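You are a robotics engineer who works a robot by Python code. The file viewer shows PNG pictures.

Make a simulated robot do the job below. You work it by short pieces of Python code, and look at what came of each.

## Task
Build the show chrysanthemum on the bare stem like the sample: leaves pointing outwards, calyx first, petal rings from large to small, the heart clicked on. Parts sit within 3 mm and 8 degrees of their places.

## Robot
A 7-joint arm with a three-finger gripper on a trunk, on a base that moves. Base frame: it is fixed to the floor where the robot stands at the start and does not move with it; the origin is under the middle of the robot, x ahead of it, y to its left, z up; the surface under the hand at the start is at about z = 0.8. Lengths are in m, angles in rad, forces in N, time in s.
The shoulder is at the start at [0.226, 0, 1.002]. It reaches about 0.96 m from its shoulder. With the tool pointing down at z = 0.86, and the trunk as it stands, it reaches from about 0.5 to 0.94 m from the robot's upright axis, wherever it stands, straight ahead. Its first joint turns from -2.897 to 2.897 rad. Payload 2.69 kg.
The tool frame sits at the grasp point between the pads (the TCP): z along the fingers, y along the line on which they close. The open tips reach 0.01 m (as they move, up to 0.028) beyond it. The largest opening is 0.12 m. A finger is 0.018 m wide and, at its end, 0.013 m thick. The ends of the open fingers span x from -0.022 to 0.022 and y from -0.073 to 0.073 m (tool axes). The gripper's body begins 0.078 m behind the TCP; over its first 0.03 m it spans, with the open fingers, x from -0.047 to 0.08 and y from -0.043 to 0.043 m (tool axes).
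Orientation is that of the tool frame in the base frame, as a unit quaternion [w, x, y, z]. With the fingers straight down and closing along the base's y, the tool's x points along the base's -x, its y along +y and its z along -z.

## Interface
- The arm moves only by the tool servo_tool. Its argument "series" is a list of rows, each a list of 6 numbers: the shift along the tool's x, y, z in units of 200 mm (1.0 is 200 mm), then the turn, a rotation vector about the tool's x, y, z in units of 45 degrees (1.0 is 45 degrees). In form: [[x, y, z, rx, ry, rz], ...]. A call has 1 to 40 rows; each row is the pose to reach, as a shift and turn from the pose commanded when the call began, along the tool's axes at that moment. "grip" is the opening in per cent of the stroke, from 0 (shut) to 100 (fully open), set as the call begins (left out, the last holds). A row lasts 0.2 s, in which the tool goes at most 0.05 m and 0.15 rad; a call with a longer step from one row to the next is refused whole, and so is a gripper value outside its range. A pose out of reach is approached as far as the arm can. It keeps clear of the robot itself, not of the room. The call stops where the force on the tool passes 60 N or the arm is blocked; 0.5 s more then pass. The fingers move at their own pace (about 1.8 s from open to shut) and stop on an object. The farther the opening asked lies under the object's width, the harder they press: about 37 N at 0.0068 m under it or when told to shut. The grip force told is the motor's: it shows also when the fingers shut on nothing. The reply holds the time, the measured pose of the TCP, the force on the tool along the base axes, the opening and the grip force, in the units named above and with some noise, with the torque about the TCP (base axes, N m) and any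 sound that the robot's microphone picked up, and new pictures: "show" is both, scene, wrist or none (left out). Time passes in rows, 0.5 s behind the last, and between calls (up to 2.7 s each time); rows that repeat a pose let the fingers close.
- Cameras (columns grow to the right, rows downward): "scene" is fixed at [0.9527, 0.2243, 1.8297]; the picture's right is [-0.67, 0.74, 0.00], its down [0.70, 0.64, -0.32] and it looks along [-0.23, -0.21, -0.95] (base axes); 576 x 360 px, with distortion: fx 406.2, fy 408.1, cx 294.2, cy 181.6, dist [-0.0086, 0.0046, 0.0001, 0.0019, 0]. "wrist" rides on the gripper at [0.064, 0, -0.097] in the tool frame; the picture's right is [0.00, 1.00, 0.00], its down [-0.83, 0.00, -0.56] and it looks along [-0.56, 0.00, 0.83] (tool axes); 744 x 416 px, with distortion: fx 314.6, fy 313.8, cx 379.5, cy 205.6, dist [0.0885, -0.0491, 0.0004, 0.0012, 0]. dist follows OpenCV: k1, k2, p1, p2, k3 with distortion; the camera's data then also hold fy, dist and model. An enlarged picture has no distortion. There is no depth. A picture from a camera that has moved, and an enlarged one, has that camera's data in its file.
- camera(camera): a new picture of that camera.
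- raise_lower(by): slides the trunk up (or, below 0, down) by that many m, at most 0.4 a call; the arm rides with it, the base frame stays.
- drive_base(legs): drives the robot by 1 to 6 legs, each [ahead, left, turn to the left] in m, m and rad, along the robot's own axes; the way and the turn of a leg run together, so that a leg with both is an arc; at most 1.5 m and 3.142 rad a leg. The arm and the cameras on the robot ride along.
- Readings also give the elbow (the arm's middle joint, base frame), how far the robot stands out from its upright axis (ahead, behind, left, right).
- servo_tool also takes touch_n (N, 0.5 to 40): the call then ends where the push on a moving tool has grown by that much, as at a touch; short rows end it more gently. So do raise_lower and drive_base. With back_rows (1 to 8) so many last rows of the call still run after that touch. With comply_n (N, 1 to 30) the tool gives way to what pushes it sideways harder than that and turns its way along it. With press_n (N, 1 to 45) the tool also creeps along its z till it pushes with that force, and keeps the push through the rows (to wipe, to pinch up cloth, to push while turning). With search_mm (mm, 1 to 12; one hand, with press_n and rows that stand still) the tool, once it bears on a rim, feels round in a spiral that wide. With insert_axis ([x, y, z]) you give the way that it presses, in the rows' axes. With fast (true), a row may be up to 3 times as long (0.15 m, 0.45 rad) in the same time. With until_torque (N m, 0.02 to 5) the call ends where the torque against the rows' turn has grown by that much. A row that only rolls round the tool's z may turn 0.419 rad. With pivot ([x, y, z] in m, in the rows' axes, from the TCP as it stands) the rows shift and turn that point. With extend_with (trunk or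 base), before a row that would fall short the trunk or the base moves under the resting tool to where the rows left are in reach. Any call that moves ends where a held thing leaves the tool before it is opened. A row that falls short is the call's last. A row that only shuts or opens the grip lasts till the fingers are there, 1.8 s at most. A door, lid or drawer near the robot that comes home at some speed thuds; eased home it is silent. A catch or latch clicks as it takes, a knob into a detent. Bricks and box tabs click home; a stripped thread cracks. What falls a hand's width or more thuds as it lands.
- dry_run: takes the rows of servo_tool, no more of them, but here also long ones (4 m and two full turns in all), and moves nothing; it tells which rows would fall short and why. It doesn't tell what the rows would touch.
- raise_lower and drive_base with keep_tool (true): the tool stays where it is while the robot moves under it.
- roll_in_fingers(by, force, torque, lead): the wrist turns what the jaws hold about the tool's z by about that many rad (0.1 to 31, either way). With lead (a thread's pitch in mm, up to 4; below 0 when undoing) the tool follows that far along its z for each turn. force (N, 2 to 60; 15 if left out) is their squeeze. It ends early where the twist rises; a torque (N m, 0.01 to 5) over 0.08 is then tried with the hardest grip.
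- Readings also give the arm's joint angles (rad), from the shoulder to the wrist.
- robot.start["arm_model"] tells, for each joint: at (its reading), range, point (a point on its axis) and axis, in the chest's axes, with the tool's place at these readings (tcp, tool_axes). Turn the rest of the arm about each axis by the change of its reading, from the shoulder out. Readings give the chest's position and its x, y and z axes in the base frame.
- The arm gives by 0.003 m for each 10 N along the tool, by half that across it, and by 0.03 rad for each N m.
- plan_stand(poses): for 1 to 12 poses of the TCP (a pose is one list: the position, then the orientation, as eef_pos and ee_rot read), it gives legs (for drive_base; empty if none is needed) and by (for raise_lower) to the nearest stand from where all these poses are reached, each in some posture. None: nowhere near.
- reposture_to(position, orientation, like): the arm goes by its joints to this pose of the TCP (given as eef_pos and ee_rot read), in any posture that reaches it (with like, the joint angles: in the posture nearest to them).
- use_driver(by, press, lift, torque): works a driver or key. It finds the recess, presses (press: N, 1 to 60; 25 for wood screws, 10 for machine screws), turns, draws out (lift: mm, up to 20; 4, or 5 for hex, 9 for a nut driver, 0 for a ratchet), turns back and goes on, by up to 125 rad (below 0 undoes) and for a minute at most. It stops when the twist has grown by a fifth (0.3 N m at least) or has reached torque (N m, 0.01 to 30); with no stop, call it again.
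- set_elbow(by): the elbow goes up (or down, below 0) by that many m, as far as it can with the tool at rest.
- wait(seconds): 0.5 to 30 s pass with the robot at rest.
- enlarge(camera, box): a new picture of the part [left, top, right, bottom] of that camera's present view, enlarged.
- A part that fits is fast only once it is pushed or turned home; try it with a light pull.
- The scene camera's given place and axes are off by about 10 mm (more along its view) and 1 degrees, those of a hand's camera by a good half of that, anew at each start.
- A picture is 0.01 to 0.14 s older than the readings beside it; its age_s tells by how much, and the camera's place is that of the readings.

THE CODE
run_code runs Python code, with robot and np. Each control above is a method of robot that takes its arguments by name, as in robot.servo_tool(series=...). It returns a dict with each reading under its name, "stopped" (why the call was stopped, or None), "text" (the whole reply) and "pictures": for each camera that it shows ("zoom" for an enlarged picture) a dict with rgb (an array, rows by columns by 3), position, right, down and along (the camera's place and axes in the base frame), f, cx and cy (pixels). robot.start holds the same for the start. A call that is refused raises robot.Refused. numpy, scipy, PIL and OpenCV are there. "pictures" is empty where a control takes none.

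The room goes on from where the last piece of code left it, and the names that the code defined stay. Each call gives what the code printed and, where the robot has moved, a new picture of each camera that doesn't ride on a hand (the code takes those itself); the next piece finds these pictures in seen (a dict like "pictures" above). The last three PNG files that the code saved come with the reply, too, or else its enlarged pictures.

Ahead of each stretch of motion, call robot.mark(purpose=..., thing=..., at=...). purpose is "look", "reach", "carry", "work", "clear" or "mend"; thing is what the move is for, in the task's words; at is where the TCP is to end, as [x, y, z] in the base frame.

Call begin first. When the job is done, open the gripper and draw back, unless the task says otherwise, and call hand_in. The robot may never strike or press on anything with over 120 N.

Request:
begin()

```text
The code runs in /workdir/runs/start0.
time_s: 0.0
eef_pos: [0.5697, -0.0705, 1.0826]
ee_rot: [0.0, 0.0, 1.0, 0.001]
contact_force: [-0.7, 0.3, 0.0]
moment: [-0.01, -0.01, -0.01]
finger_gap: 0.1201
gripper_force: 0.1
joint angles: [-0.876, 1.957, 0.929, 1.913, 0.941, 1.977, 1.841]
elbow: [0.4545, 0.2305, 1.1582]
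trunk travel left (down, up): [-0.579, 0.035]
robot x, y, heading: [0.0038, 0.0001, 0.001]
stands out: [0.616, 0.306, 0.306, 0.306]
chest position: [0.126, -0.0009, 1.0018]
chest axes: [[1.0, 0.0, 0.0], [0.0, 1.0, 0.0], [0.0, 0.0, 1.0]]
at 0 s; pictures: scene
```

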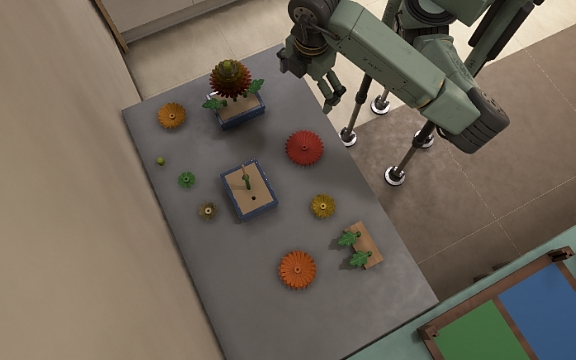

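```python
from PIL import Image
import cv2
print(robot.start.keys())
print(robot.start['arm_model'])
print({k:(v if k!='rgb' else v.shape) for k,v in robot.start['pictures']['scene'].items()})
def sv(p,n):
    Image.fromarray(p['rgb']).save(n)
z1=robot.enlarge(camera='scene',box=[190,50,286,140])['pictures']['zoom']; sv(z1,'z1.png')
z2=robot.enlarge(camera='scene',box=[200,140,296,230])['pictures']['zoom']; sv(z2,'z2.png')
z3=robot.enlarge(camera='scene',box=[300,185,396,275])['pictures']['zoom']; sv(z3,'z3.png')
print({k:(v if k!='rgb' else v.shape) for k,v in z1.items()})
```

```text
dict_keys(['stopped', 'text', 'time_s', 'eef_pos', 'ee_rot', 'contact_force', 'moment', 'finger_gap', 'gripper_force', 'joint angles', 'elbow', 'trunk travel left (down, up)', 'robot x, y, heading', 'stands out', 'chest position', 'chest axes', 'pictures', 'arm_model'])
{'at': [-0.87633, 1.95669, 0.92869, 1.91323, 0.94091, 1.97746, 1.84115], 'range': [[-2.86234, 2.86234], [-1.15192, 2.16421], [-2.56563, 2.56563], [0.03491, 2.56563], [-2.86234, 2.86234], [-2.00713, 2.00713], [-3.00197, 3.00197]], 'point': [[0.1, 0.0, 0.1], [0.1, 0.0, 0.0], [0.164, 0.0769, 0.0407], [0.3301, 0.2321, 0.1551], [0.3835, 0.1457, 0.2198], [0.4434, -0.0709, 0.3168], [0.4434, -0.071, 0.2468]], 'axis': [[0.0, 0.0, -1.0], [0.7684, -0.6399, 0.0], [0.5929, 0.7119, 0.3764], [0.6531, -0.1516, -0.7419], [0.2447, -0.8849, 0.3962], [0.9638, 0.2665, 0.0], [0.0002, -0.0006, -1.0]], 'slides': [False, False, False, False, False, False, False], 'tcp': [0.4435, -0.0711, 0.0814], 'tool_axes': [[-1.0, 0.0005, -0.0002], [0.0005, 1.0, -0.0006], [0.0002, -0.0006, -1.0]]}
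{'position': array([0.9527, 0.2243, 1.8297]), 'right': array([-0.6737,  0.739 ,  0.    ]), 'down': array([ 0.7007,  0.6388, -0.3177]), 'along': array([-0.2348, -0.2141, -0.9482]), 'f': 406.2, 'cx': 294.2, 'cy': 181.6, 'fy': 408.1, 'dist': array([-0.0086,  0.0046,  0.0001,  0.0019,  0.    ]), 'model': 'radial', 'age_s': 0.094, 'rgb': (360, 576, 3)}
{'position': array([0.9527, 0.2243, 1.8297]), 'right': array([-0.6737,  0.739 ,  0.    ]), 'down': array([ 0.7007,  0.6388, -0.3177]), 'along': array([-0.2348, -0.2141, -0.9482]), 'f': 1619.7, 'cx': 512.7, 'cy': 523.5, 'age_s': 0.094, 'rgb': (358, 576, 3)}
at 0 s; pictures: z1.png, z2.png, z3.png
```

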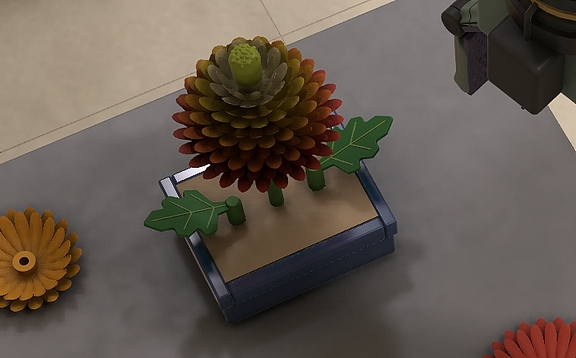

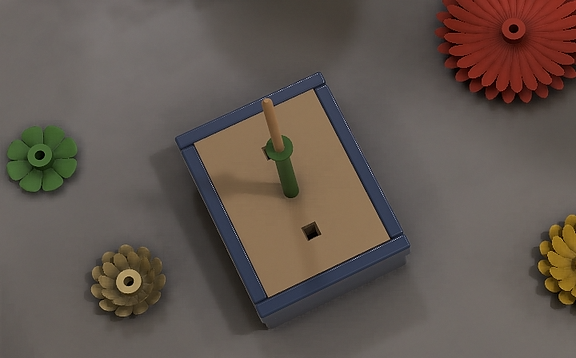

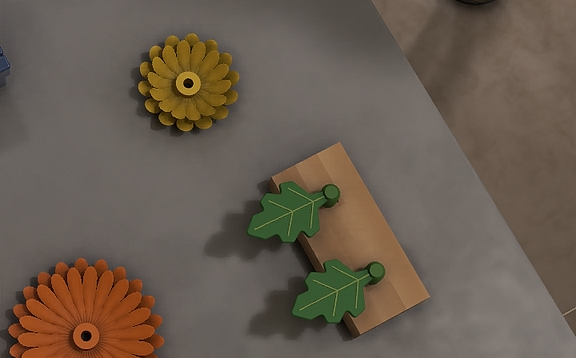

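```python
def zoom(cam,cx,cy,w,n=None):
    asp = 360/576 if cam=='scene' else 416/744
    h=w*asp
    p=robot.enlarge(camera=cam,box=[cx-w/2,cy-h/2,cx+w/2,cy+h/2])['pictures']['zoom']
    if n: sv(p,n)
    return p
def svb(p,n,s=2):
    Image.fromarray(cv2.resize(p['rgb'],None,fx=s,fy=s,interpolation=cv2.INTER_CUBIC)).save(n)
w0=robot.camera(camera='wrist')['pictures']['wrist']; svb(w0,'w0.png')
print({k:(v if k!='rgb' else v.shape) for k,v in w0.items()})
a=zoom('scene',232,90,110); svb(a,'a.png')
b=zoom('scene',180,180,96); svb(b,'b.png')
print(a['f'],b['f'])
```

```text
{'position': array([ 0.5061, -0.0709,  1.1787]), 'right': array([-4.6e-03,  1.0e+00,  2.0e-04]), 'down': array([0.8311, 0.0038, 0.5561]), 'along': array([ 0.5561,  0.0027, -0.8311]), 'f': 314.6, 'cx': 379.5, 'cy': 205.6, 'fy': 313.8, 'dist': array([ 0.0885, -0.0491,  0.0004,  0.0012,  0.    ]), 'model': 'radial', 'age_s': 0.04, 'rgb': (416, 744, 3)}
2117.4 2424.9
at 0 s; pictures: w0.png, a.png, b.png
```

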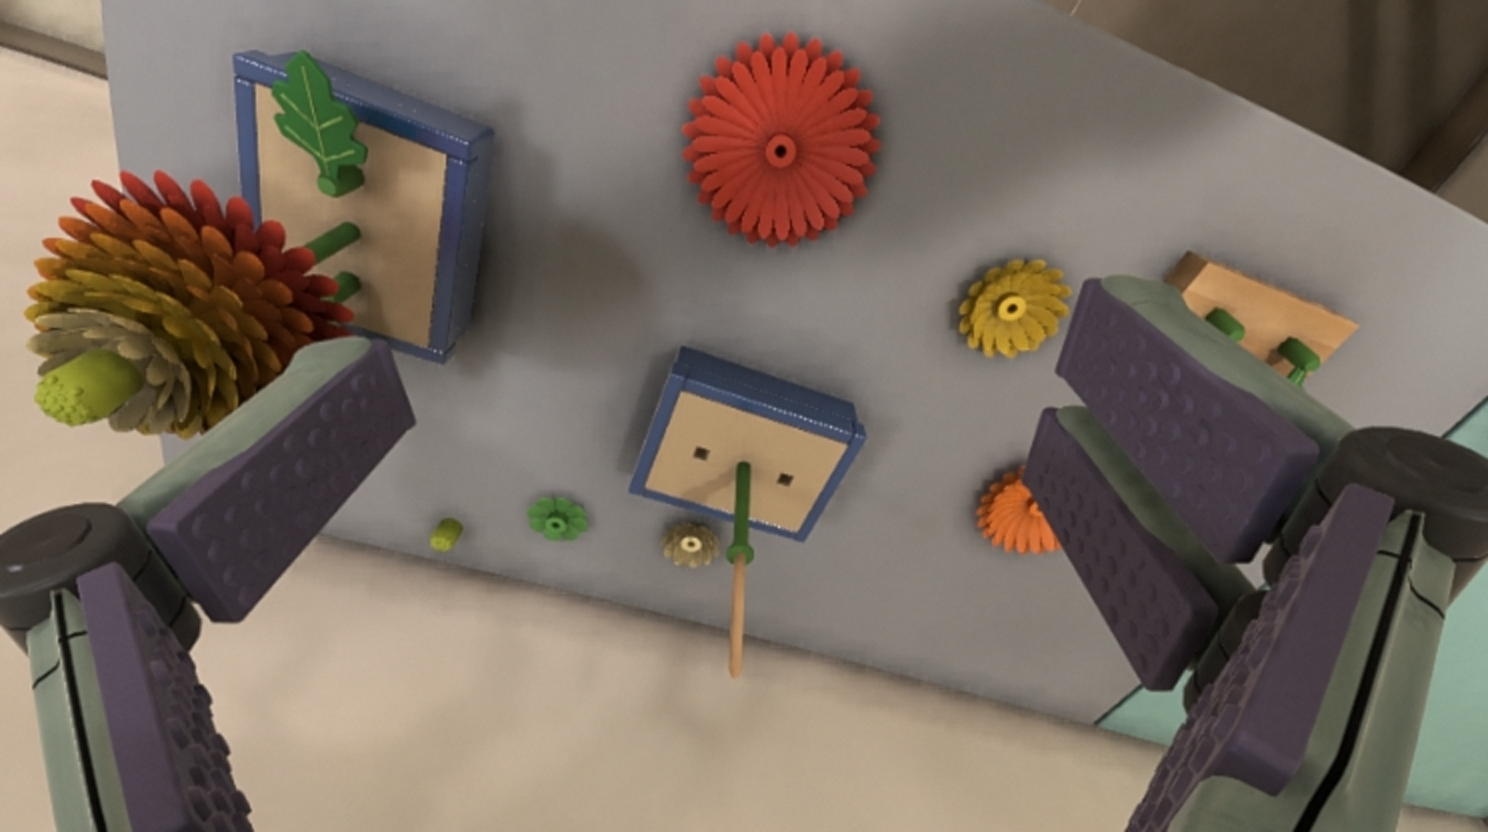

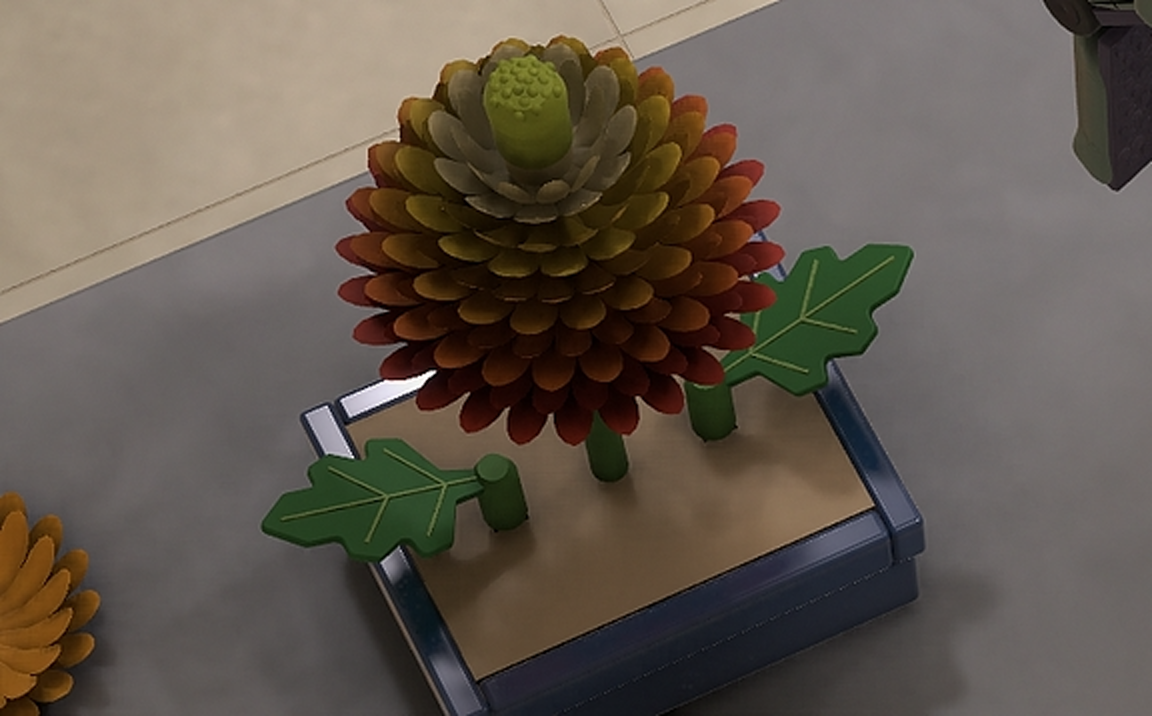

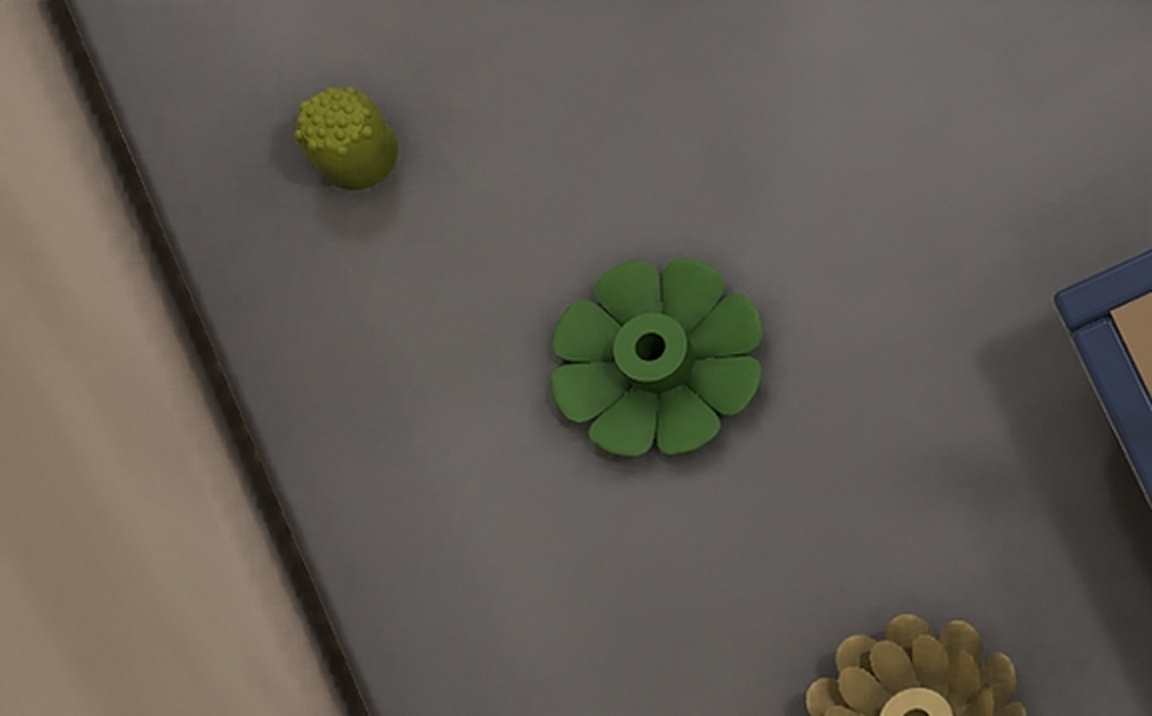

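```python
wa=zoom('wrist',372,255,320); svb(wa,'a.png')
wb=zoom('wrist',110,125,360); svb(wb,'b.png')
wc=zoom('wrist',290,265,180); svb(wc,'c.png')
for p in (wa,wb,wc): print({k:(v if k!='rgb' else v.shape) for k,v in p.items()})
```

```text
Traceback (most recent call last):
  File "code3", line 2, in <module>
    wb=zoom('wrist',110,125,360); svb(wb,'b.png')
  File "code2", line 4, in zoom
    p=robot.enlarge(camera=cam,box=[cx-w/2,cy-h/2,cx+w/2,cy+h/2])['pictures']['zoom']
      ~~~~~~~~~~~~~^^^^^^^^^^^^^^^^^^^^^^^^^^^^^^^^^^^^^^^^^^^^^^
Refused: -70.0 is not a number from 0 to 744
at 0 s; pictures: a.png
```

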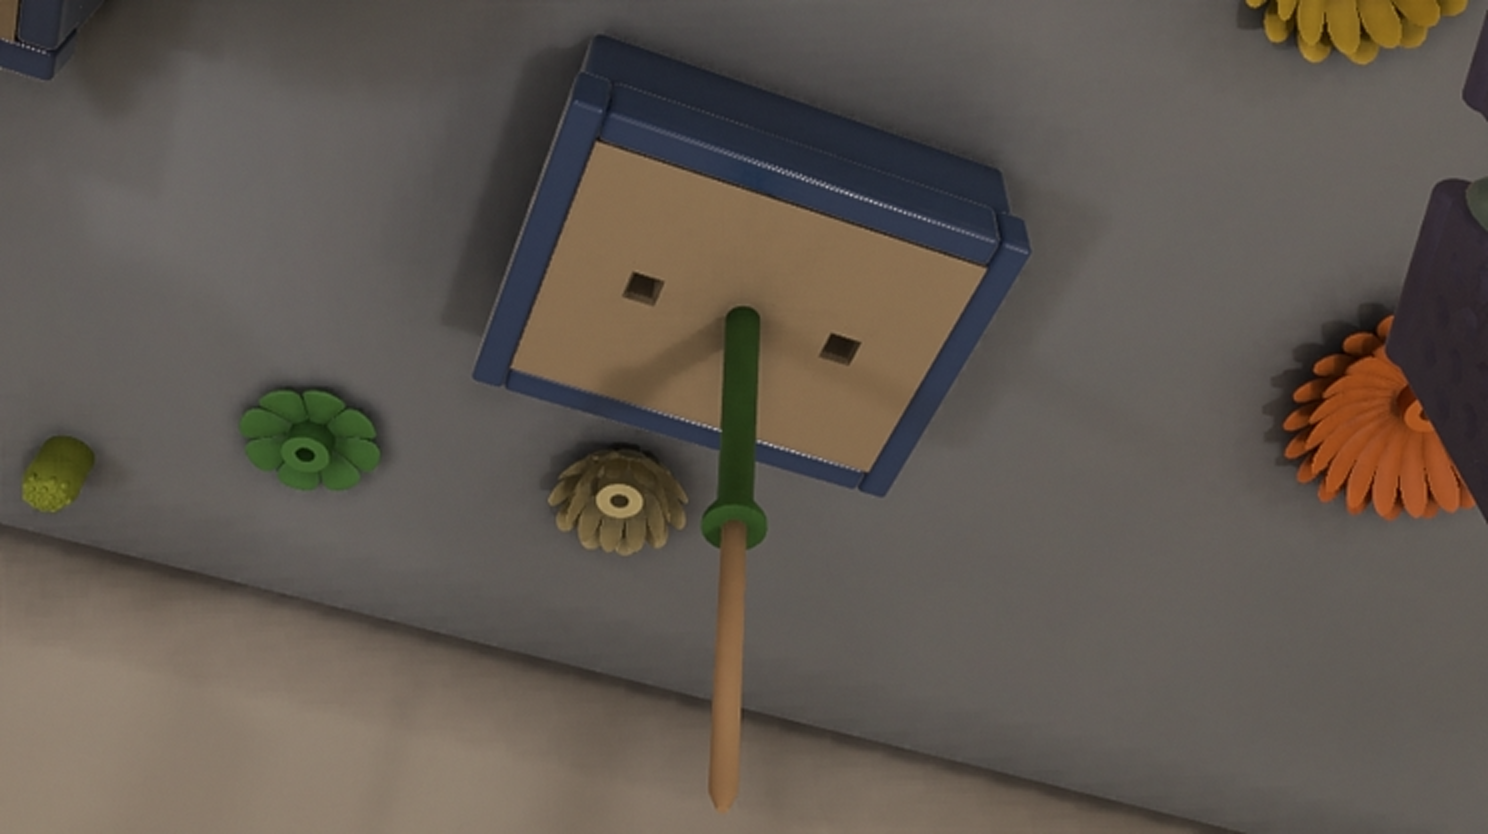

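```python
def zoom(cam,cx,cy,w,n=None):
    W,H=(576,360) if cam=='scene' else (744,416)
    h=w*H/W
    l=min(max(cx-w/2,0),W-w); t=min(max(cy-h/2,0),H-h)
    p=robot.enlarge(camera=cam,box=[float(l),float(t),float(l+w),float(min(H,t+h))])['pictures']['zoom']
    if n: svb(p,n)
    return p
wb=zoom('wrist',110,125,360,'b.png')
wc=zoom('wrist',315,265,124,'c.png')
wd=zoom('wrist',390,72,200,'a.png')
```

```text
at 0 s; pictures: b.png, c.png, a.png
```

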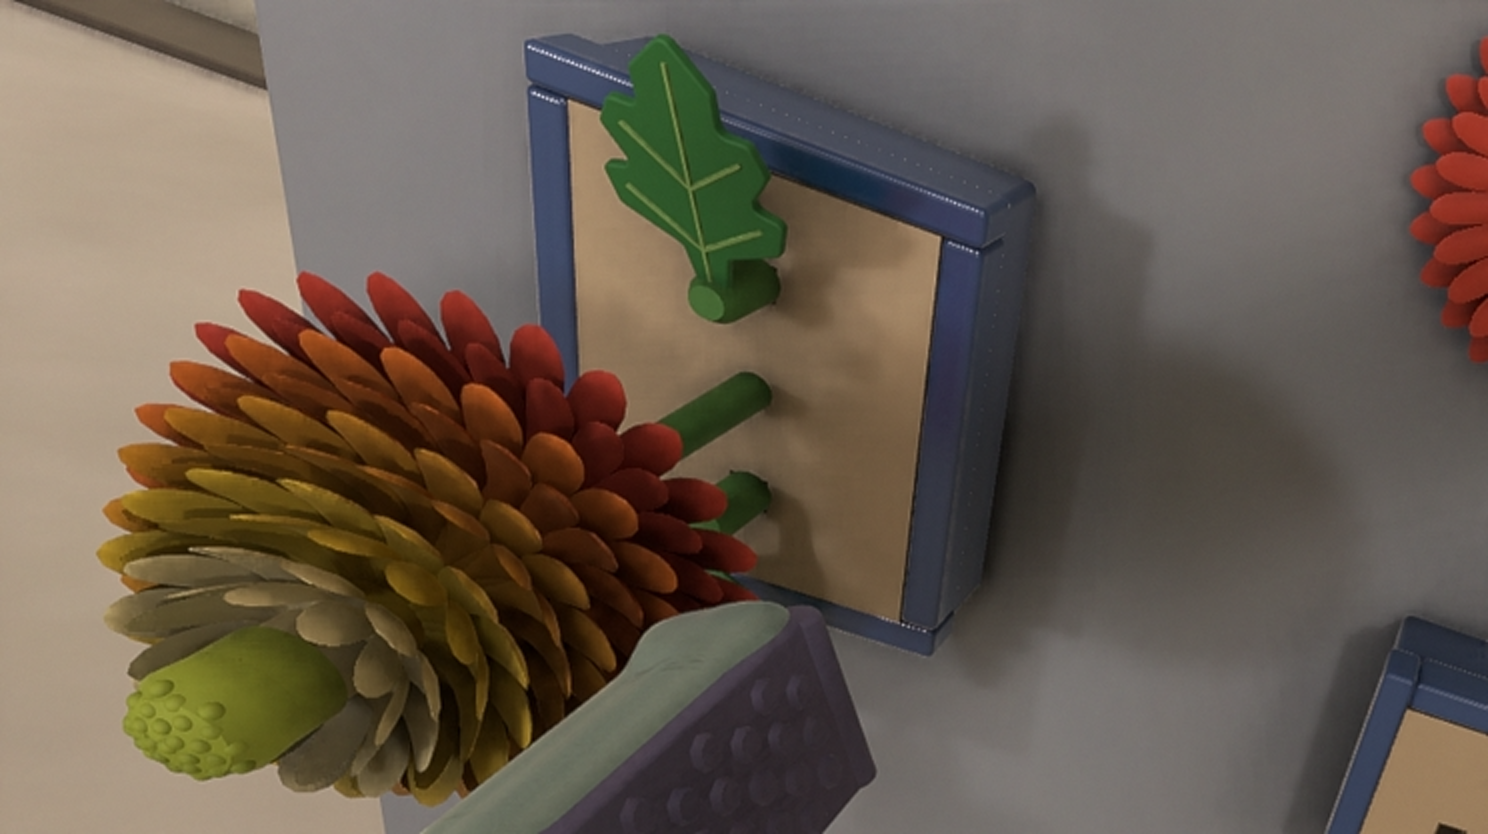

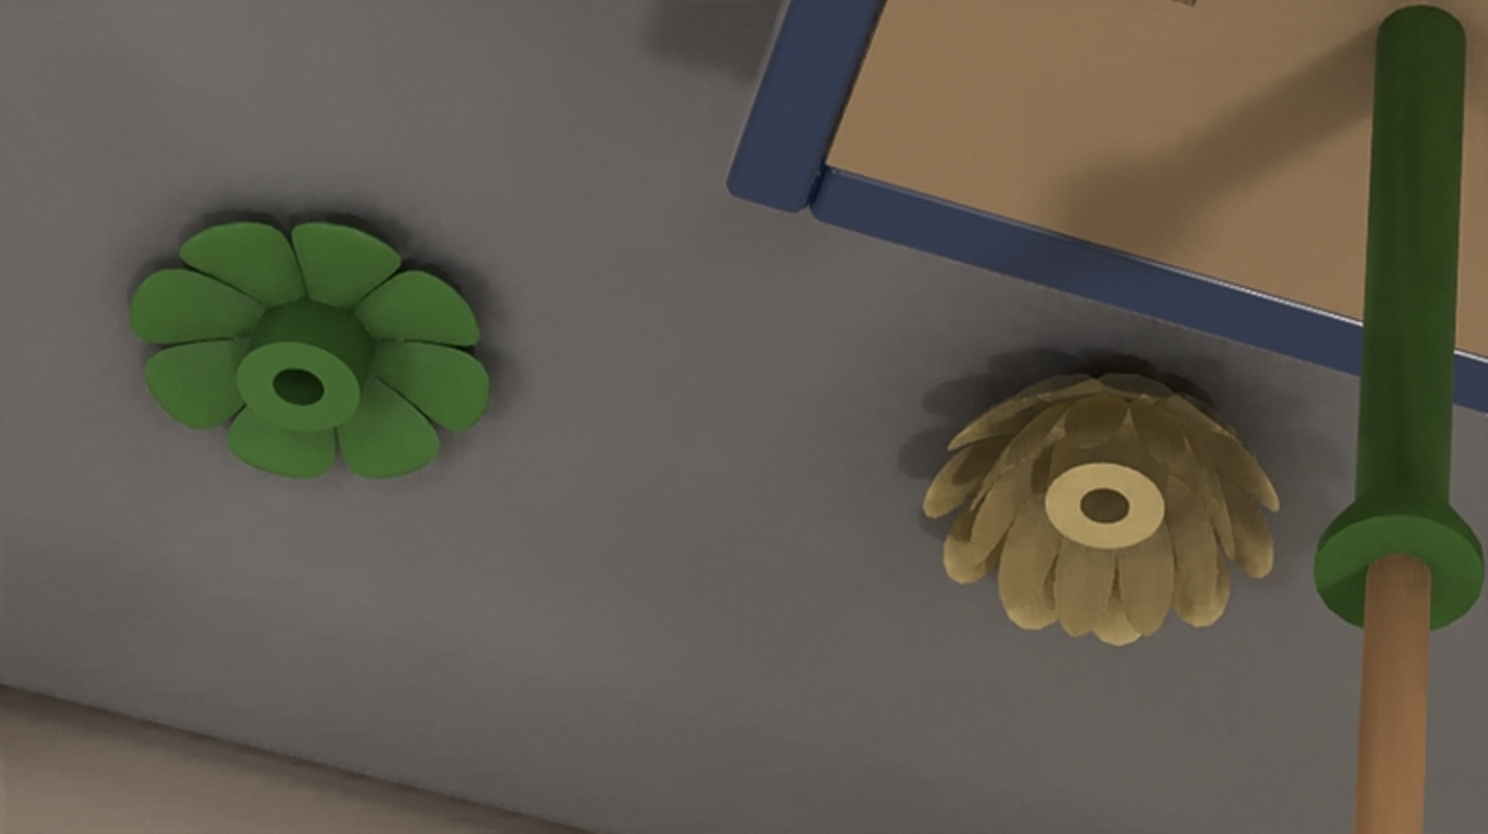

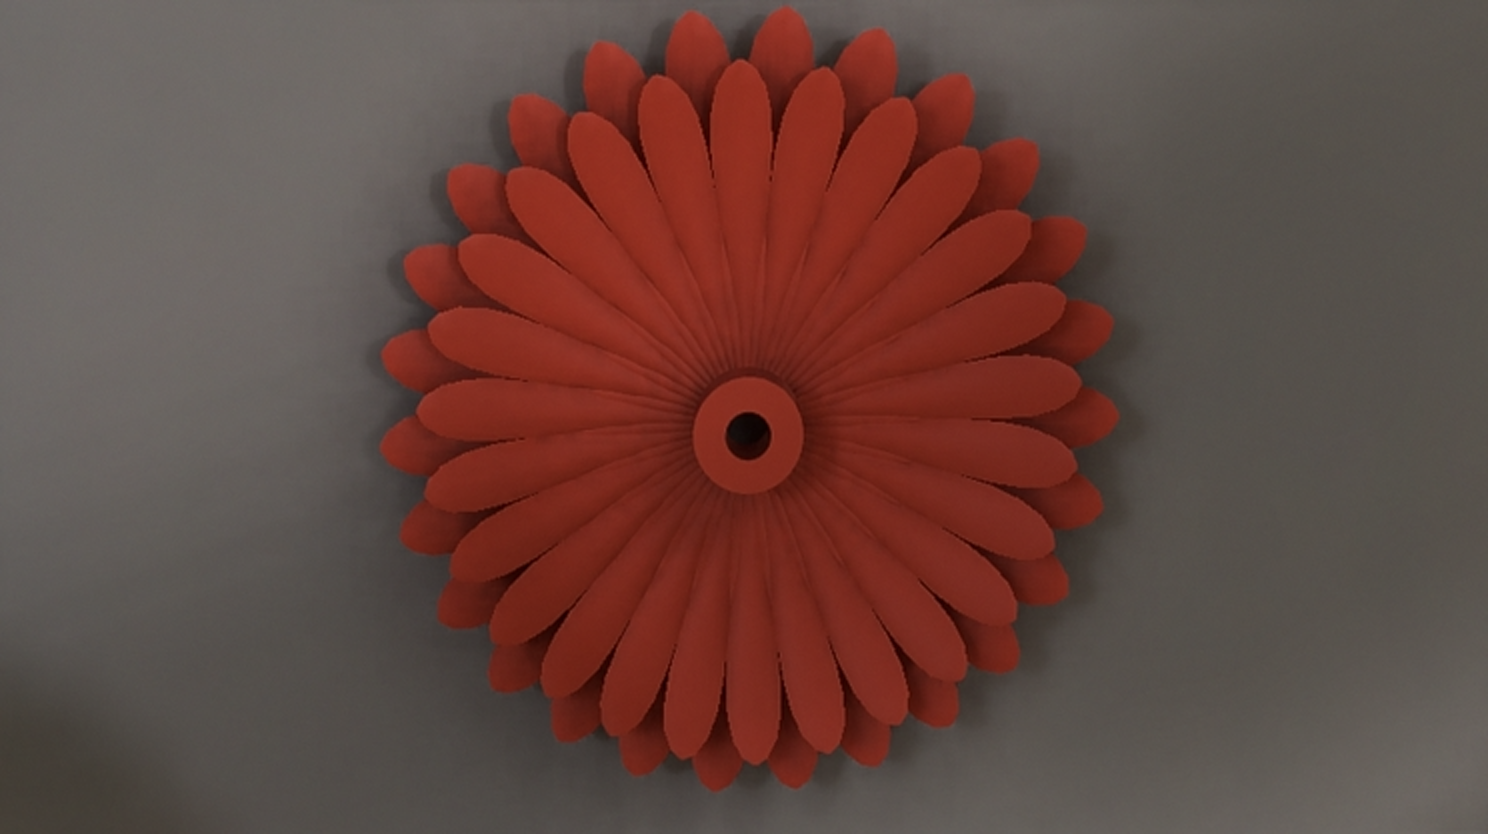

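```python
from scipy.spatial.transform import Rotation as Rot
def ray(p,u,v):
    if 'dist' in p:
        K=np.array([[p['f'],0,p['cx']],[0,p['fy'],p['cy']],[0,0,1]])
        x,y=cv2.undistortPoints(np.array([[[u,v]]],float),K,np.array(p['dist']))[0,0]
    else:
        x=(u-p['cx'])/p['f']; y=(v-p['cy'])/p.get('fy',p['f'])
    d=x*np.array(p['right'])+y*np.array(p['down'])+np.array(p['along'])
    return np.array(p['position']),d/np.linalg.norm(d)
def onz(p,u,v,z):
    o,d=ray(p,u,v); return o+d*(z-o[2])/d[2]
def tri(rays):
    A=np.zeros((3,3));b=np.zeros(3)
    for o,d in rays:
        M=np.eye(3)-np.outer(d,d);A+=M;b+=M@o
    X=np.linalg.solve(A,b)
    return X,[float(np.linalg.norm(np.cross(X-o,d))) for o,d in rays]
def proj(p,X):
    q=np.array(X)-p['position']; c=np.array([q@p['right'],q@p['down'],q@p['along']])
    if 'dist' in p:
        K=np.array([[p['f'],0,p['cx']],[0,p['fy'],p['cy']],[0,0,1]])
        return cv2.projectPoints(c[None],np.zeros(3),np.zeros(3),K,np.array(p['dist']))[0][0,0]
    return np.array([p['cx']+p['f']*c[0]/c[2],p['cy']+p['f']*c[1]/c[2]])
np.set_printoptions(precision=4,suppress=True,linewidth=150)
s0=robot.start['pictures']['scene']
pts={'red':((304.5,147.5),(390,75.5)),'yellow':((323,206),(505.5,154)),'pale':((208,210.5),(345,272)),'calyx':((186,179.5),(278,262)),'heart':((160,160),(221,271)),'tip':((243,165),(367.5,339)),'stembase':((248.5,188),(371.5,234)),'holeA':((253.5,198),(392.5,239.5))}
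for k,(a_,b_) in pts.items():
    print(k,*tri([ray(s0,*a_),ray(w0,*b_)]))
S={}
for k,c in {'red':(304.5,147.5),'yellow':(323,206),'pale':(208,210.5),'calyx':(175,172),'orange':(297,270),'amber':(172,116),'pot':(249,190),'leaves':(358,246)}.items():
    S[k]=zoom('scene',*c,96 if k!='pot' else 110)
Wz={}
for k,c,w in [('red',(390,75),124),('yellow',(505,154),124),('pale',(345,272),124),('calyx',(250,265),124),('pot',(372,225),200),('tip',(368,310),150),('leaves',(630,165),150),('orange',(520,255),124)]:
    Wz[k]=zoom('wrist',*c,w)
def mont(ps,n,cols=2,s=1):
    ims=[cv2.resize(p['rgb'] if isinstance(p,dict) else p,None,fx=s,fy=s,interpolation=cv2.INTER_CUBIC) for p in ps]
    h=max(i.shape[0] for i in ims); w=max(i.shape[1] for i in ims)
    rows=(len(ims)+cols-1)//cols
    M=np.zeros((rows*h,cols*w,3),np.uint8)
    for i,im in enumerate(ims):
        M[(i//cols)*h:(i//cols)*h+im.shape[0],(i%cols)*w:(i%cols)*w+im.shape[1]]=im
    Image.fromarray(M).save(n); print(n,'cell',w,h)
mont([S[k] for k in ['red','orange','amber','yellow','pale','leaves']],'a.png')
svb(S['pot'],'b.png')
mont([Wz[k] for k in ['yellow','leaves','tip','orange']],'c.png')
```

```text
red [ 0.5923 -0.0604  0.764 ] [0.003238815544841929, 0.0032388155448419857]
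yellow [0.6891 0.0948 0.7838] [0.005257141166186307, 0.005257141166186444]
pale [ 0.9078 -0.1276  0.7859] [0.001450013986293943, 0.001450013986293955]
calyx [ 0.8877 -0.2388  0.7811] [0.0034295241647424395, 0.003429524164742582]
heart [ 0.8976 -0.3304  0.7912] [0.004575155374717744, 0.004575155374717841]
tip [ 0.7925 -0.0788  0.9881] [0.0029592401010485334, 0.002959240101048503]
stembase [ 0.7961 -0.0807  0.8198] [0.0005662590112383418, 0.0005662590112383883]
holeA [ 0.8064 -0.0508  0.8203] [0.0006100086971471522, 0.0006100086971470878]
a.png cell 576 358
c.png cell 744 417
at 0 s; pictures: a.png, b.png, c.png
```

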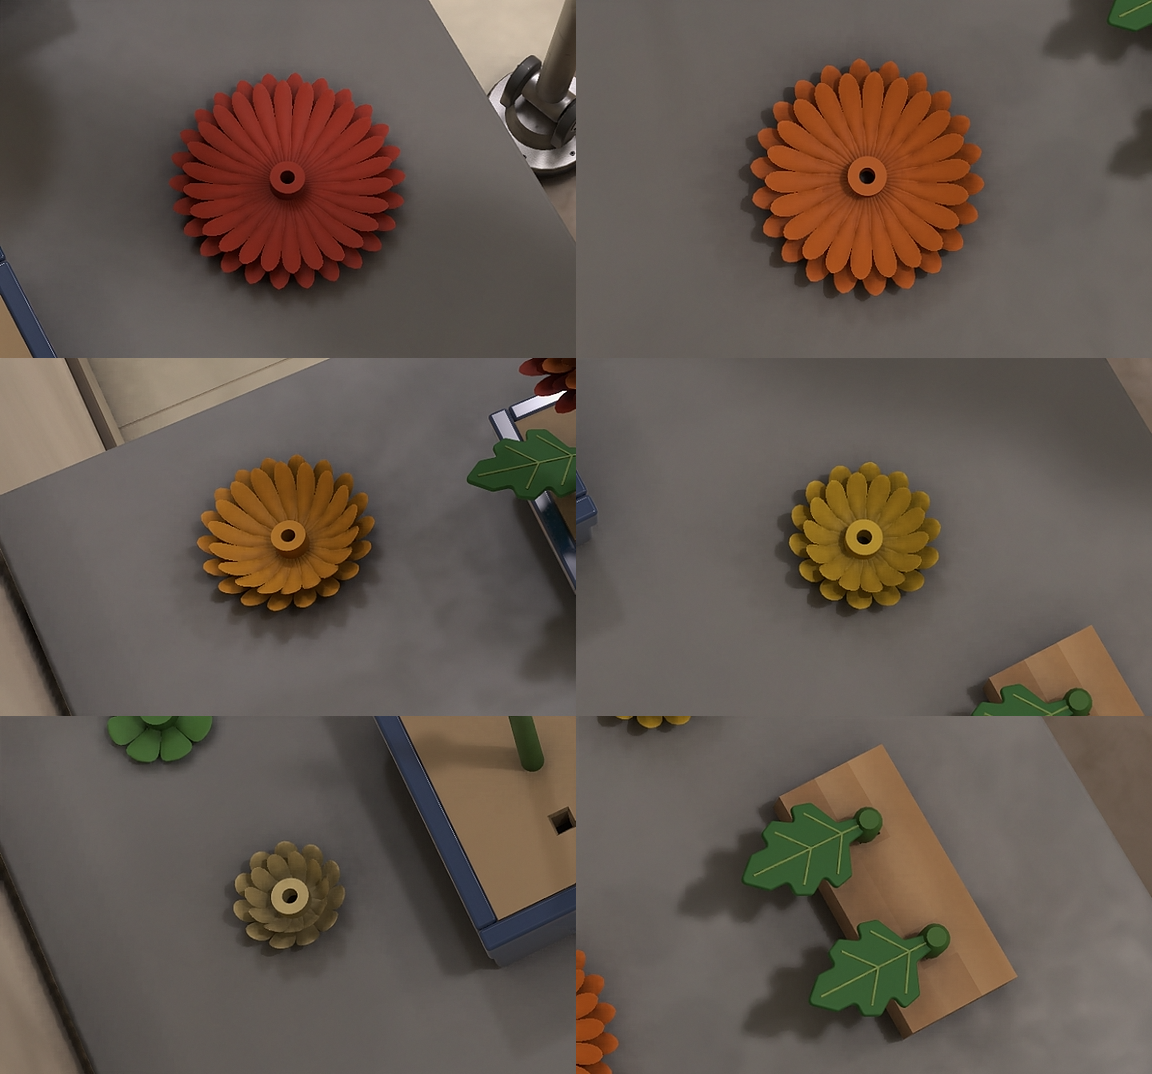

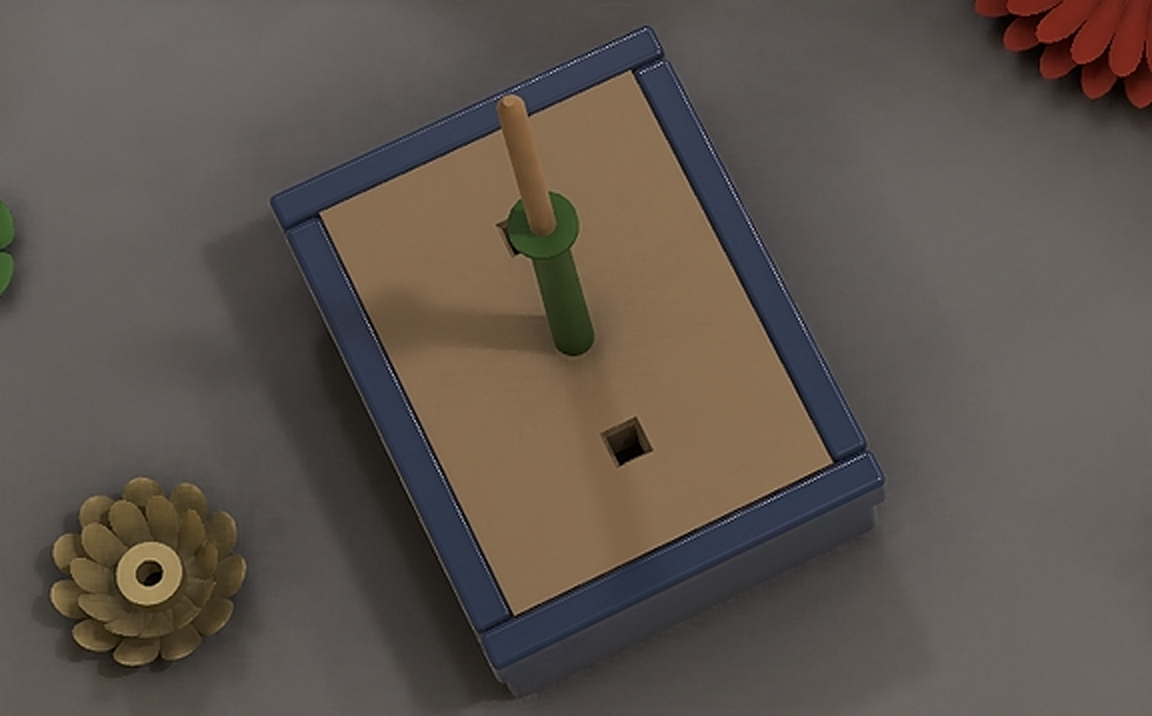

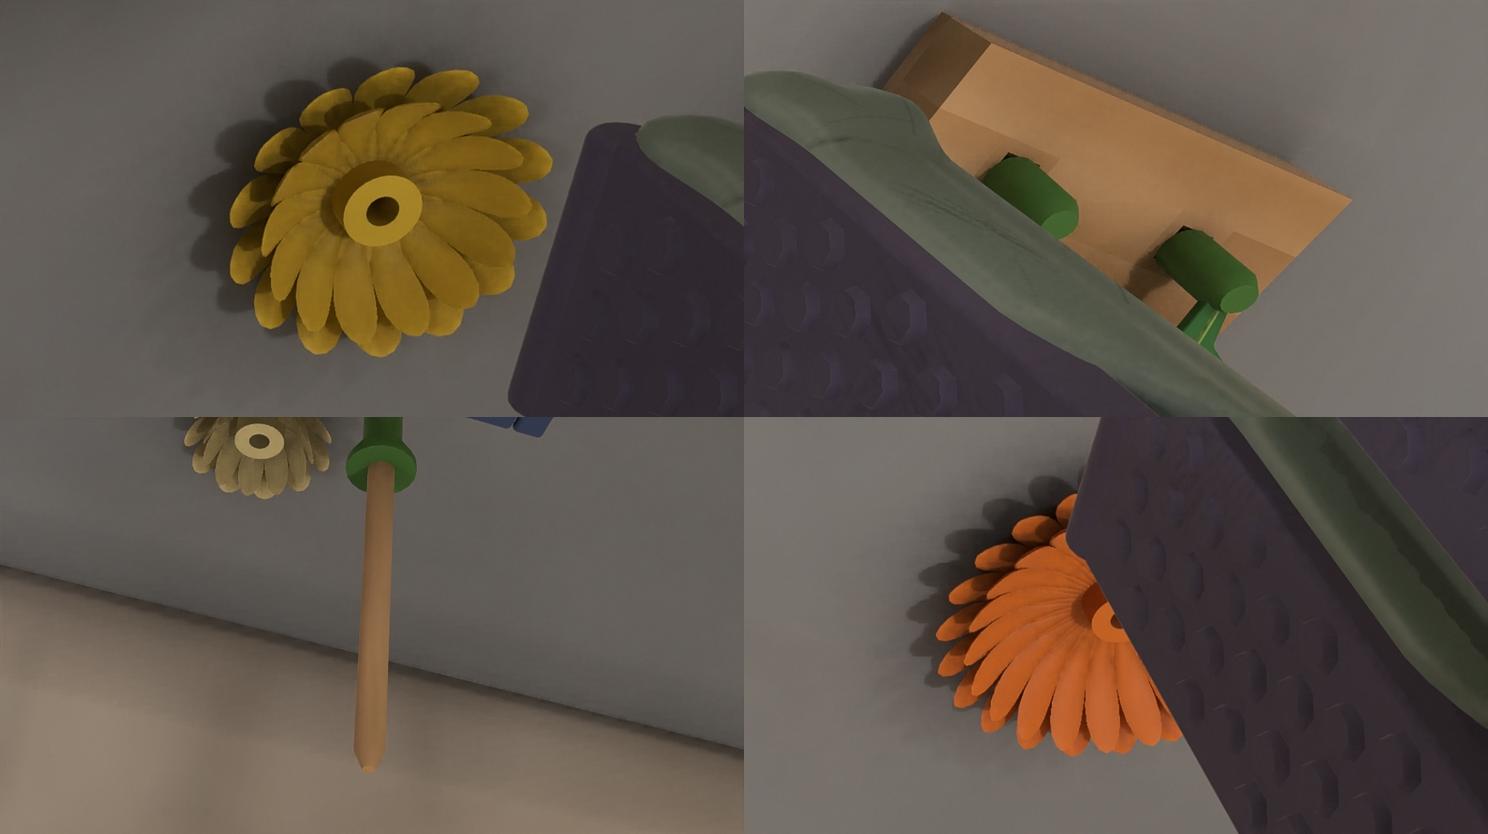

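```python
for p in [w0,wa,wb,wc,wd]+list(Wz.values()): print(p['position'],p['right'],p['along'])
for i in range(3):
    r=robot.camera(camera='wrist'); print(r['text'])
print(r.keys())
```

```text
[ 0.5061 -0.0709  1.1787] [-0.0046  1.      0.0002] [ 0.5561  0.0027 -0.8311]
[ 0.5061 -0.0709  1.1787] [-0.0046  1.      0.0002] [ 0.5561  0.0027 -0.8311]
[ 0.5061 -0.0709  1.1787] [-0.0046  1.      0.0002] [ 0.5561  0.0027 -0.8311]
[ 0.5061 -0.0709  1.1787] [-0.0046  1.      0.0002] [ 0.5561  0.0027 -0.8311]
[ 0.5061 -0.0709  1.1787] [-0.0046  1.      0.0002] [ 0.5561  0.0027 -0.8311]
[ 0.5061 -0.0709  1.1787] [-0.0046  1.      0.0002] [ 0.5561  0.0027 -0.8311]
[ 0.5061 -0.0709  1.1787] [-0.0046  1.      0.0002] [ 0.5561  0.0027 -0.8311]
[ 0.5061 -0.0709  1.1787] [-0.0046  1.      0.0002] [ 0.5561  0.0027 -0.8311]
[ 0.5061 -0.0709  1.1787] [-0.0046  1.      0.0002] [ 0.5561  0.0027 -0.8311]
[ 0.5061 -0.0709  1.1787] [-0.0046  1.      0.0002] [ 0.5561  0.0027 -0.8311]
[ 0.5061 -0.0709  1.1787] [-0.0046  1.      0.0002] [ 0.5561  0.0027 -0.8311]
[ 0.5061 -0.0709  1.1787] [-0.0046  1.      0.0002] [ 0.5561  0.0027 -0.8311]
[ 0.5061 -0.0709  1.1787] [-0.0046  1.      0.0002] [ 0.5561  0.0027 -0.8311]
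taken
taken
taken
dict_keys(['stopped', 'text', 'taken', 'pictures'])
at 0 s; pictures: none, as the robot has not moved
```

```python
from scipy.optimize import least_squares
OBS=[]  # (name, view id, pic, u, v, sigma_px)
def ob(name,view,p,U,V,s=2,sig=1.0):
    OBS.append((name,view,{k:v for k,v in p.items() if k!='rgb'},(U+0.5)/s-0.5,(V+0.5)/s-0.5,sig))
ob('red','S',S['red'],287,177,1); ob('orange','S',S['orange'],291,176,1); ob('amber','S',S['amber'],288,177.5,1)
ob('yellow','S',S['yellow'],288,179,1); ob('pale','S',S['pale'],290,180,1)
ob('leaf1','S',S['leaves'],293.5,104,1); ob('leaf2','S',S['leaves'],361.5,222,1)
ob('blk1','S',S['leaves'],306,28,1); ob('blk2','S',S['leaves'],441,260,1)
ob('calyx','S',b,650,346); ob('heart','S',b,333,118,sig=3)
for n,uv in {'tip':(510,101),'collar':(543.5,225),'hA1':(636,417),'hA2':(601,431),'hA3':(618,467),'hA4':(652,451),'s1':(632,70),'s2':(320,213),'s3':(514,616),'s4':(833,462)}.items(): ob(n,'S',S['pot'],*uv)
for n,uv in {'tip':(721,806),'collar':(734,526),'hA1':(829,333),'hA2':(820,358),'hA3':(851,366),'hA4':(861,341),'s1':(598,141),'s2':(511,368),'s3':(866,472),'s4':(987,266),'hB1':(632,271),'hB2':(623,296),'hB3':(655,305),'hB4':(664,280)}.items(): ob(n,0,wa,*uv)
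ob('heart',0,wa,46,492,sig=2)
ob('red',0,wd,748,436); ob('calyx',0,wc,298,386); ob('pale',0,wc,1104.5,505.5); ob('yellow',0,Wz['yellow'],382.5,211,1)
ob('leaf2',0,Wz['leaves'],1238-744,299,1); ob('leaf1',0,Wz['leaves'],1062-744,225,1,2)
ob('blk1',0,Wz['leaves'],991-744,43,1); ob('blk2',0,Wz['leaves'],1352-744,200,1)
ob('orange',0,Wz['orange'],1121-744,620-417,1,3)
ob('q4','S',a,875,506); ob('q3','S',a,480,679); ob('q4',0,wb,941,237); ob('q3',0,wb,901,618)
ob('sheart','S',a,525,83,sig=4); ob('sheart',0,wb,160,738,sig=5)
LEVEL=[['s1','s2','s3','s4','hA1','hA2','hA3','hA4','hB1','hB2','hB3','hB4','q3','q4'],['leaf1','leaf2'],['blk1','blk2']]
VERT=[['tip','collar']]
PRI=[] # (name, axis, value, sigma)
def camR(p): 
    R=np.stack([p['right'],p['down'],p['along']],1); u,_,vt=np.linalg.svd(R); return u@vt
CAL={'S':np.zeros(6),'W':np.zeros(6),'V':{}}
def corr(p,view,cal=None):
    cal=cal or CAL
    d=cal['S'] if view=='S' else cal['W']+cal['V'].get(view,0)
    R=camR(p); q=dict(p); q['position']=p['position']+R@d[:3]; R2=R@Rot.from_rotvec(d[3:]).as_matrix()
    q['right'],q['down'],q['along']=R2.T
    return q
PT={}
def BA(verbose=True):
    names=sorted({o[0] for o in OBS}); views=sorted({o[1] for o in OBS if o[1]!='S'})
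    ni={n:i for i,n in enumerate(names)}; vi={v:i for i,v in enumerate(views)}
    X0=[]
    for n in names:
        rs=[ray(corr(o[2],o[1]),o[3],o[4]) for o in OBS if o[0]==n]
        if n in PT: X0.append(PT[n])
        elif len(rs)>1: X0.append(tri(rs)[0])
        else: o,d=rs[0]; X0.append(o+d*(0.8-o[2])/d[2])
    Rs=np.array([camR(o[2]) for o in OBS]); Ps=np.array([o[2]['position'] for o in OBS])
    xy=[]
    for o,R in zip(OBS,Rs):
        d=R.T@ray(o[2],o[3],o[4])[1]; xy.append(d[:2]/d[2])
    xy=np.array(xy); sg=np.array([np.hypot(o[5]*0.7/o[2]['f'],0.0003) for o in OBS])
    isS=np.array([o[1]=='S' for o in OBS]); vidx=np.array([vi.get(o[1],0) for o in OBS]); nidx=np.array([ni[o[0]] for o in OBS])
    nv=len(views)
    def res(x):
        Sx=x[:6];Wx=x[6:12];Vx=x[12:12+6*nv].reshape(-1,6);X=x[12+6*nv:].reshape(-1,3)
        D=np.where(isS[:,None],Sx[None],Wx[None]+Vx[vidx])
        c=np.einsum('nji,nj->ni',Rs,X[nidx]-Ps)-D[:,:3]
        c=Rot.from_rotvec(-D[:,3:]).apply(c)
        r=[((c[:,:2]/c[:,2:]-xy)/sg[:,None]).ravel()]
        r+=[Sx/np.array([.008,.008,.015,.012,.012,.012]),Wx/np.array([.004,.004,.006,.008,.008,.008]),(Vx/np.array([.0004]*3+[.0012]*3)).ravel()]
        for L in LEVEL:
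            z=np.array([X[ni[n],2] for n in L if n in ni]); r.append((z-z.mean())/0.0002)
        for L in VERT:
            z=np.array([X[ni[n],:2] for n in L if n in ni]); r.append(((z-z.mean(0))/0.0002).ravel())
        r.append(np.array([(X[ni[n],a_]-v)/s for n,a_,v,s in PRI]))
        r.append((X[:,2]-0.8)/0.5)
        return np.concatenate(r)
    x0=np.concatenate([CAL['S'],CAL['W'],np.zeros(6*nv),np.ravel(X0)])
    sol=least_squares(res,x0,x_scale=1e-3,loss='soft_l1',f_scale=2.5)
    x=sol.x; sd=np.sqrt(np.diag(np.linalg.inv(sol.jac.T@sol.jac)))
    CAL['S']=x[:6];CAL['W']=x[6:12];CAL['V']={v:x[12+6*i:18+6*i] for v,i in vi.items()}
    X=x[12+6*nv:].reshape(-1,3); SD=sd[12+6*nv:].reshape(-1,3)
    rr=np.linalg.norm(res(x)[:2*len(OBS)].reshape(-1,2),axis=1)
    print('S',CAL['S'],'\nW',CAL['W'],'+-',sd[6:12],'cost',sol.cost)
    for n in names:
        PT[n]=X[ni[n]]
        if verbose is True or (verbose and n in verbose): print(n,PT[n],'sd mm',(SD[ni[n]]*1e3).round(1),[(o[1],round(float(e),1)) for o,e in zip(OBS,rr) if o[0]==n])
PRI.append(('amber',2,0.785,0.01))
BA()
```

```text
S [-0.0067 -0.0054 -0.0043  0.0135  0.0174 -0.0024] 
W [ 0.002  -0.0006  0.0012  0.0006 -0.003  -0.0085] +- [0.0038 0.004  0.0053 0.0048 0.0047 0.0058] cost 11.363854325056474
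amber [ 0.7597 -0.4129  0.785 ] sd mm [ 7.5  8.4 10. ] [('S', 0.0)]
blk1 [0.6405 0.1885 0.8161] sd mm [4.9 5.6 8.5] [('S', 0.3), (0, 0.2)]
blk2 [0.6796 0.2931 0.8161] sd mm [5.4 7.  8.5] [('S', 0.4), (0, 0.2)]
calyx [ 0.8659 -0.2307  0.8068] sd mm [7.  5.6 8.9] [('S', 0.3), (0, 0.1)]
collar [ 0.7764 -0.0791  0.9218] sd mm [5.6 4.2 7.1] [('S', 0.3), (0, 0.1)]
hA1 [ 0.7813 -0.0538  0.8411] sd mm [5.8 4.2 8.2] [('S', 0.6), (0, 0.5)]
hA2 [ 0.7901 -0.0568  0.8412] sd mm [5.9 4.3 8.2] [('S', 1.4), (0, 1.4)]
hA3 [ 0.7936 -0.0475  0.8411] sd mm [6.  4.3 8.2] [('S', 0.9), (0, 0.8)]
hA4 [ 0.7846 -0.0446  0.8411] sd mm [5.9 4.2 8.2] [('S', 0.6), (0, 0.7)]
hB1 [ 0.7595 -0.1106  0.8411] sd mm [5.7 4.4 8.2] [(0, 0.0)]
hB2 [ 0.7686 -0.1136  0.8411] sd mm [5.8 4.4 8.2] [(0, 0.0)]
hB3 [ 0.7717 -0.1045  0.8411] sd mm [5.8 4.4 8.2] [(0, 0.0)]
hB4 [ 0.7626 -0.1016  0.8411] sd mm [5.7 4.4 8.2] [(0, 0.0)]
heart [ 0.8775 -0.3199  0.8146] sd mm [7.4 6.8 9. ] [('S', 0.4), (0, 0.3)]
leaf1 [0.6761 0.2062 0.8385] sd mm [5.1 5.8 8.2] [('S', 0.8), (0, 0.7)]
leaf2 [0.6955 0.2572 0.8384] sd mm [5.4 6.5 8.2] [('S', 0.9), (0, 0.4)]
orange [0.8416 0.1492 0.8061] sd mm [6.7 5.4 8.8] [('S', 0.5), (0, 0.6)]
pale [ 0.8866 -0.1238  0.8066] sd mm [7.2 4.8 8.9] [('S', 0.2), (0, 0.1)]
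q3 [ 0.687  -0.2657  0.8411] sd mm [5.2 5.8 8.3] [('S', 0.5), (0, 0.5)]
q4 [ 0.5798 -0.2259  0.8411] sd mm [4.7 5.2 8.3] [('S', 0.4), (0, 0.3)]
red [ 0.5818 -0.059   0.8058] sd mm [4.6 4.1 8.9] [('S', 0.2), (0, 0.1)]
s1 [ 0.7161 -0.1178  0.8411] sd mm [5.2 4.4 8.2] [('S', 0.1), (0, 0.1)]
s2 [ 0.7961 -0.1483  0.8411] sd mm [6.1 4.7 8.3] [('S', 0.1), (0, 0.2)]
s3 [ 0.8371 -0.0406  0.8411] sd mm [6.5 4.4 8.3] [('S', 0.6), (0, 0.6)]
s4 [ 0.7567 -0.0101  0.841 ] sd mm [5.6 4.2 8.2] [('S', 0.8), (0, 0.9)]
sheart [ 0.6178 -0.286   1.0117] sd mm [4.8 6.  6.3] [('S', 1.3), (0, 0.7)]
tip [ 0.7763 -0.0792  0.998 ] sd mm [5.6 4.2 6.2] [('S', 0.3), (0, 0.3)]
yellow [0.6741 0.0893 0.8059] sd mm [5.  4.6 8.7] [('S', 0.1), (0, 0.0)]
at 0 s; pictures: none, as the robot has not moved
```

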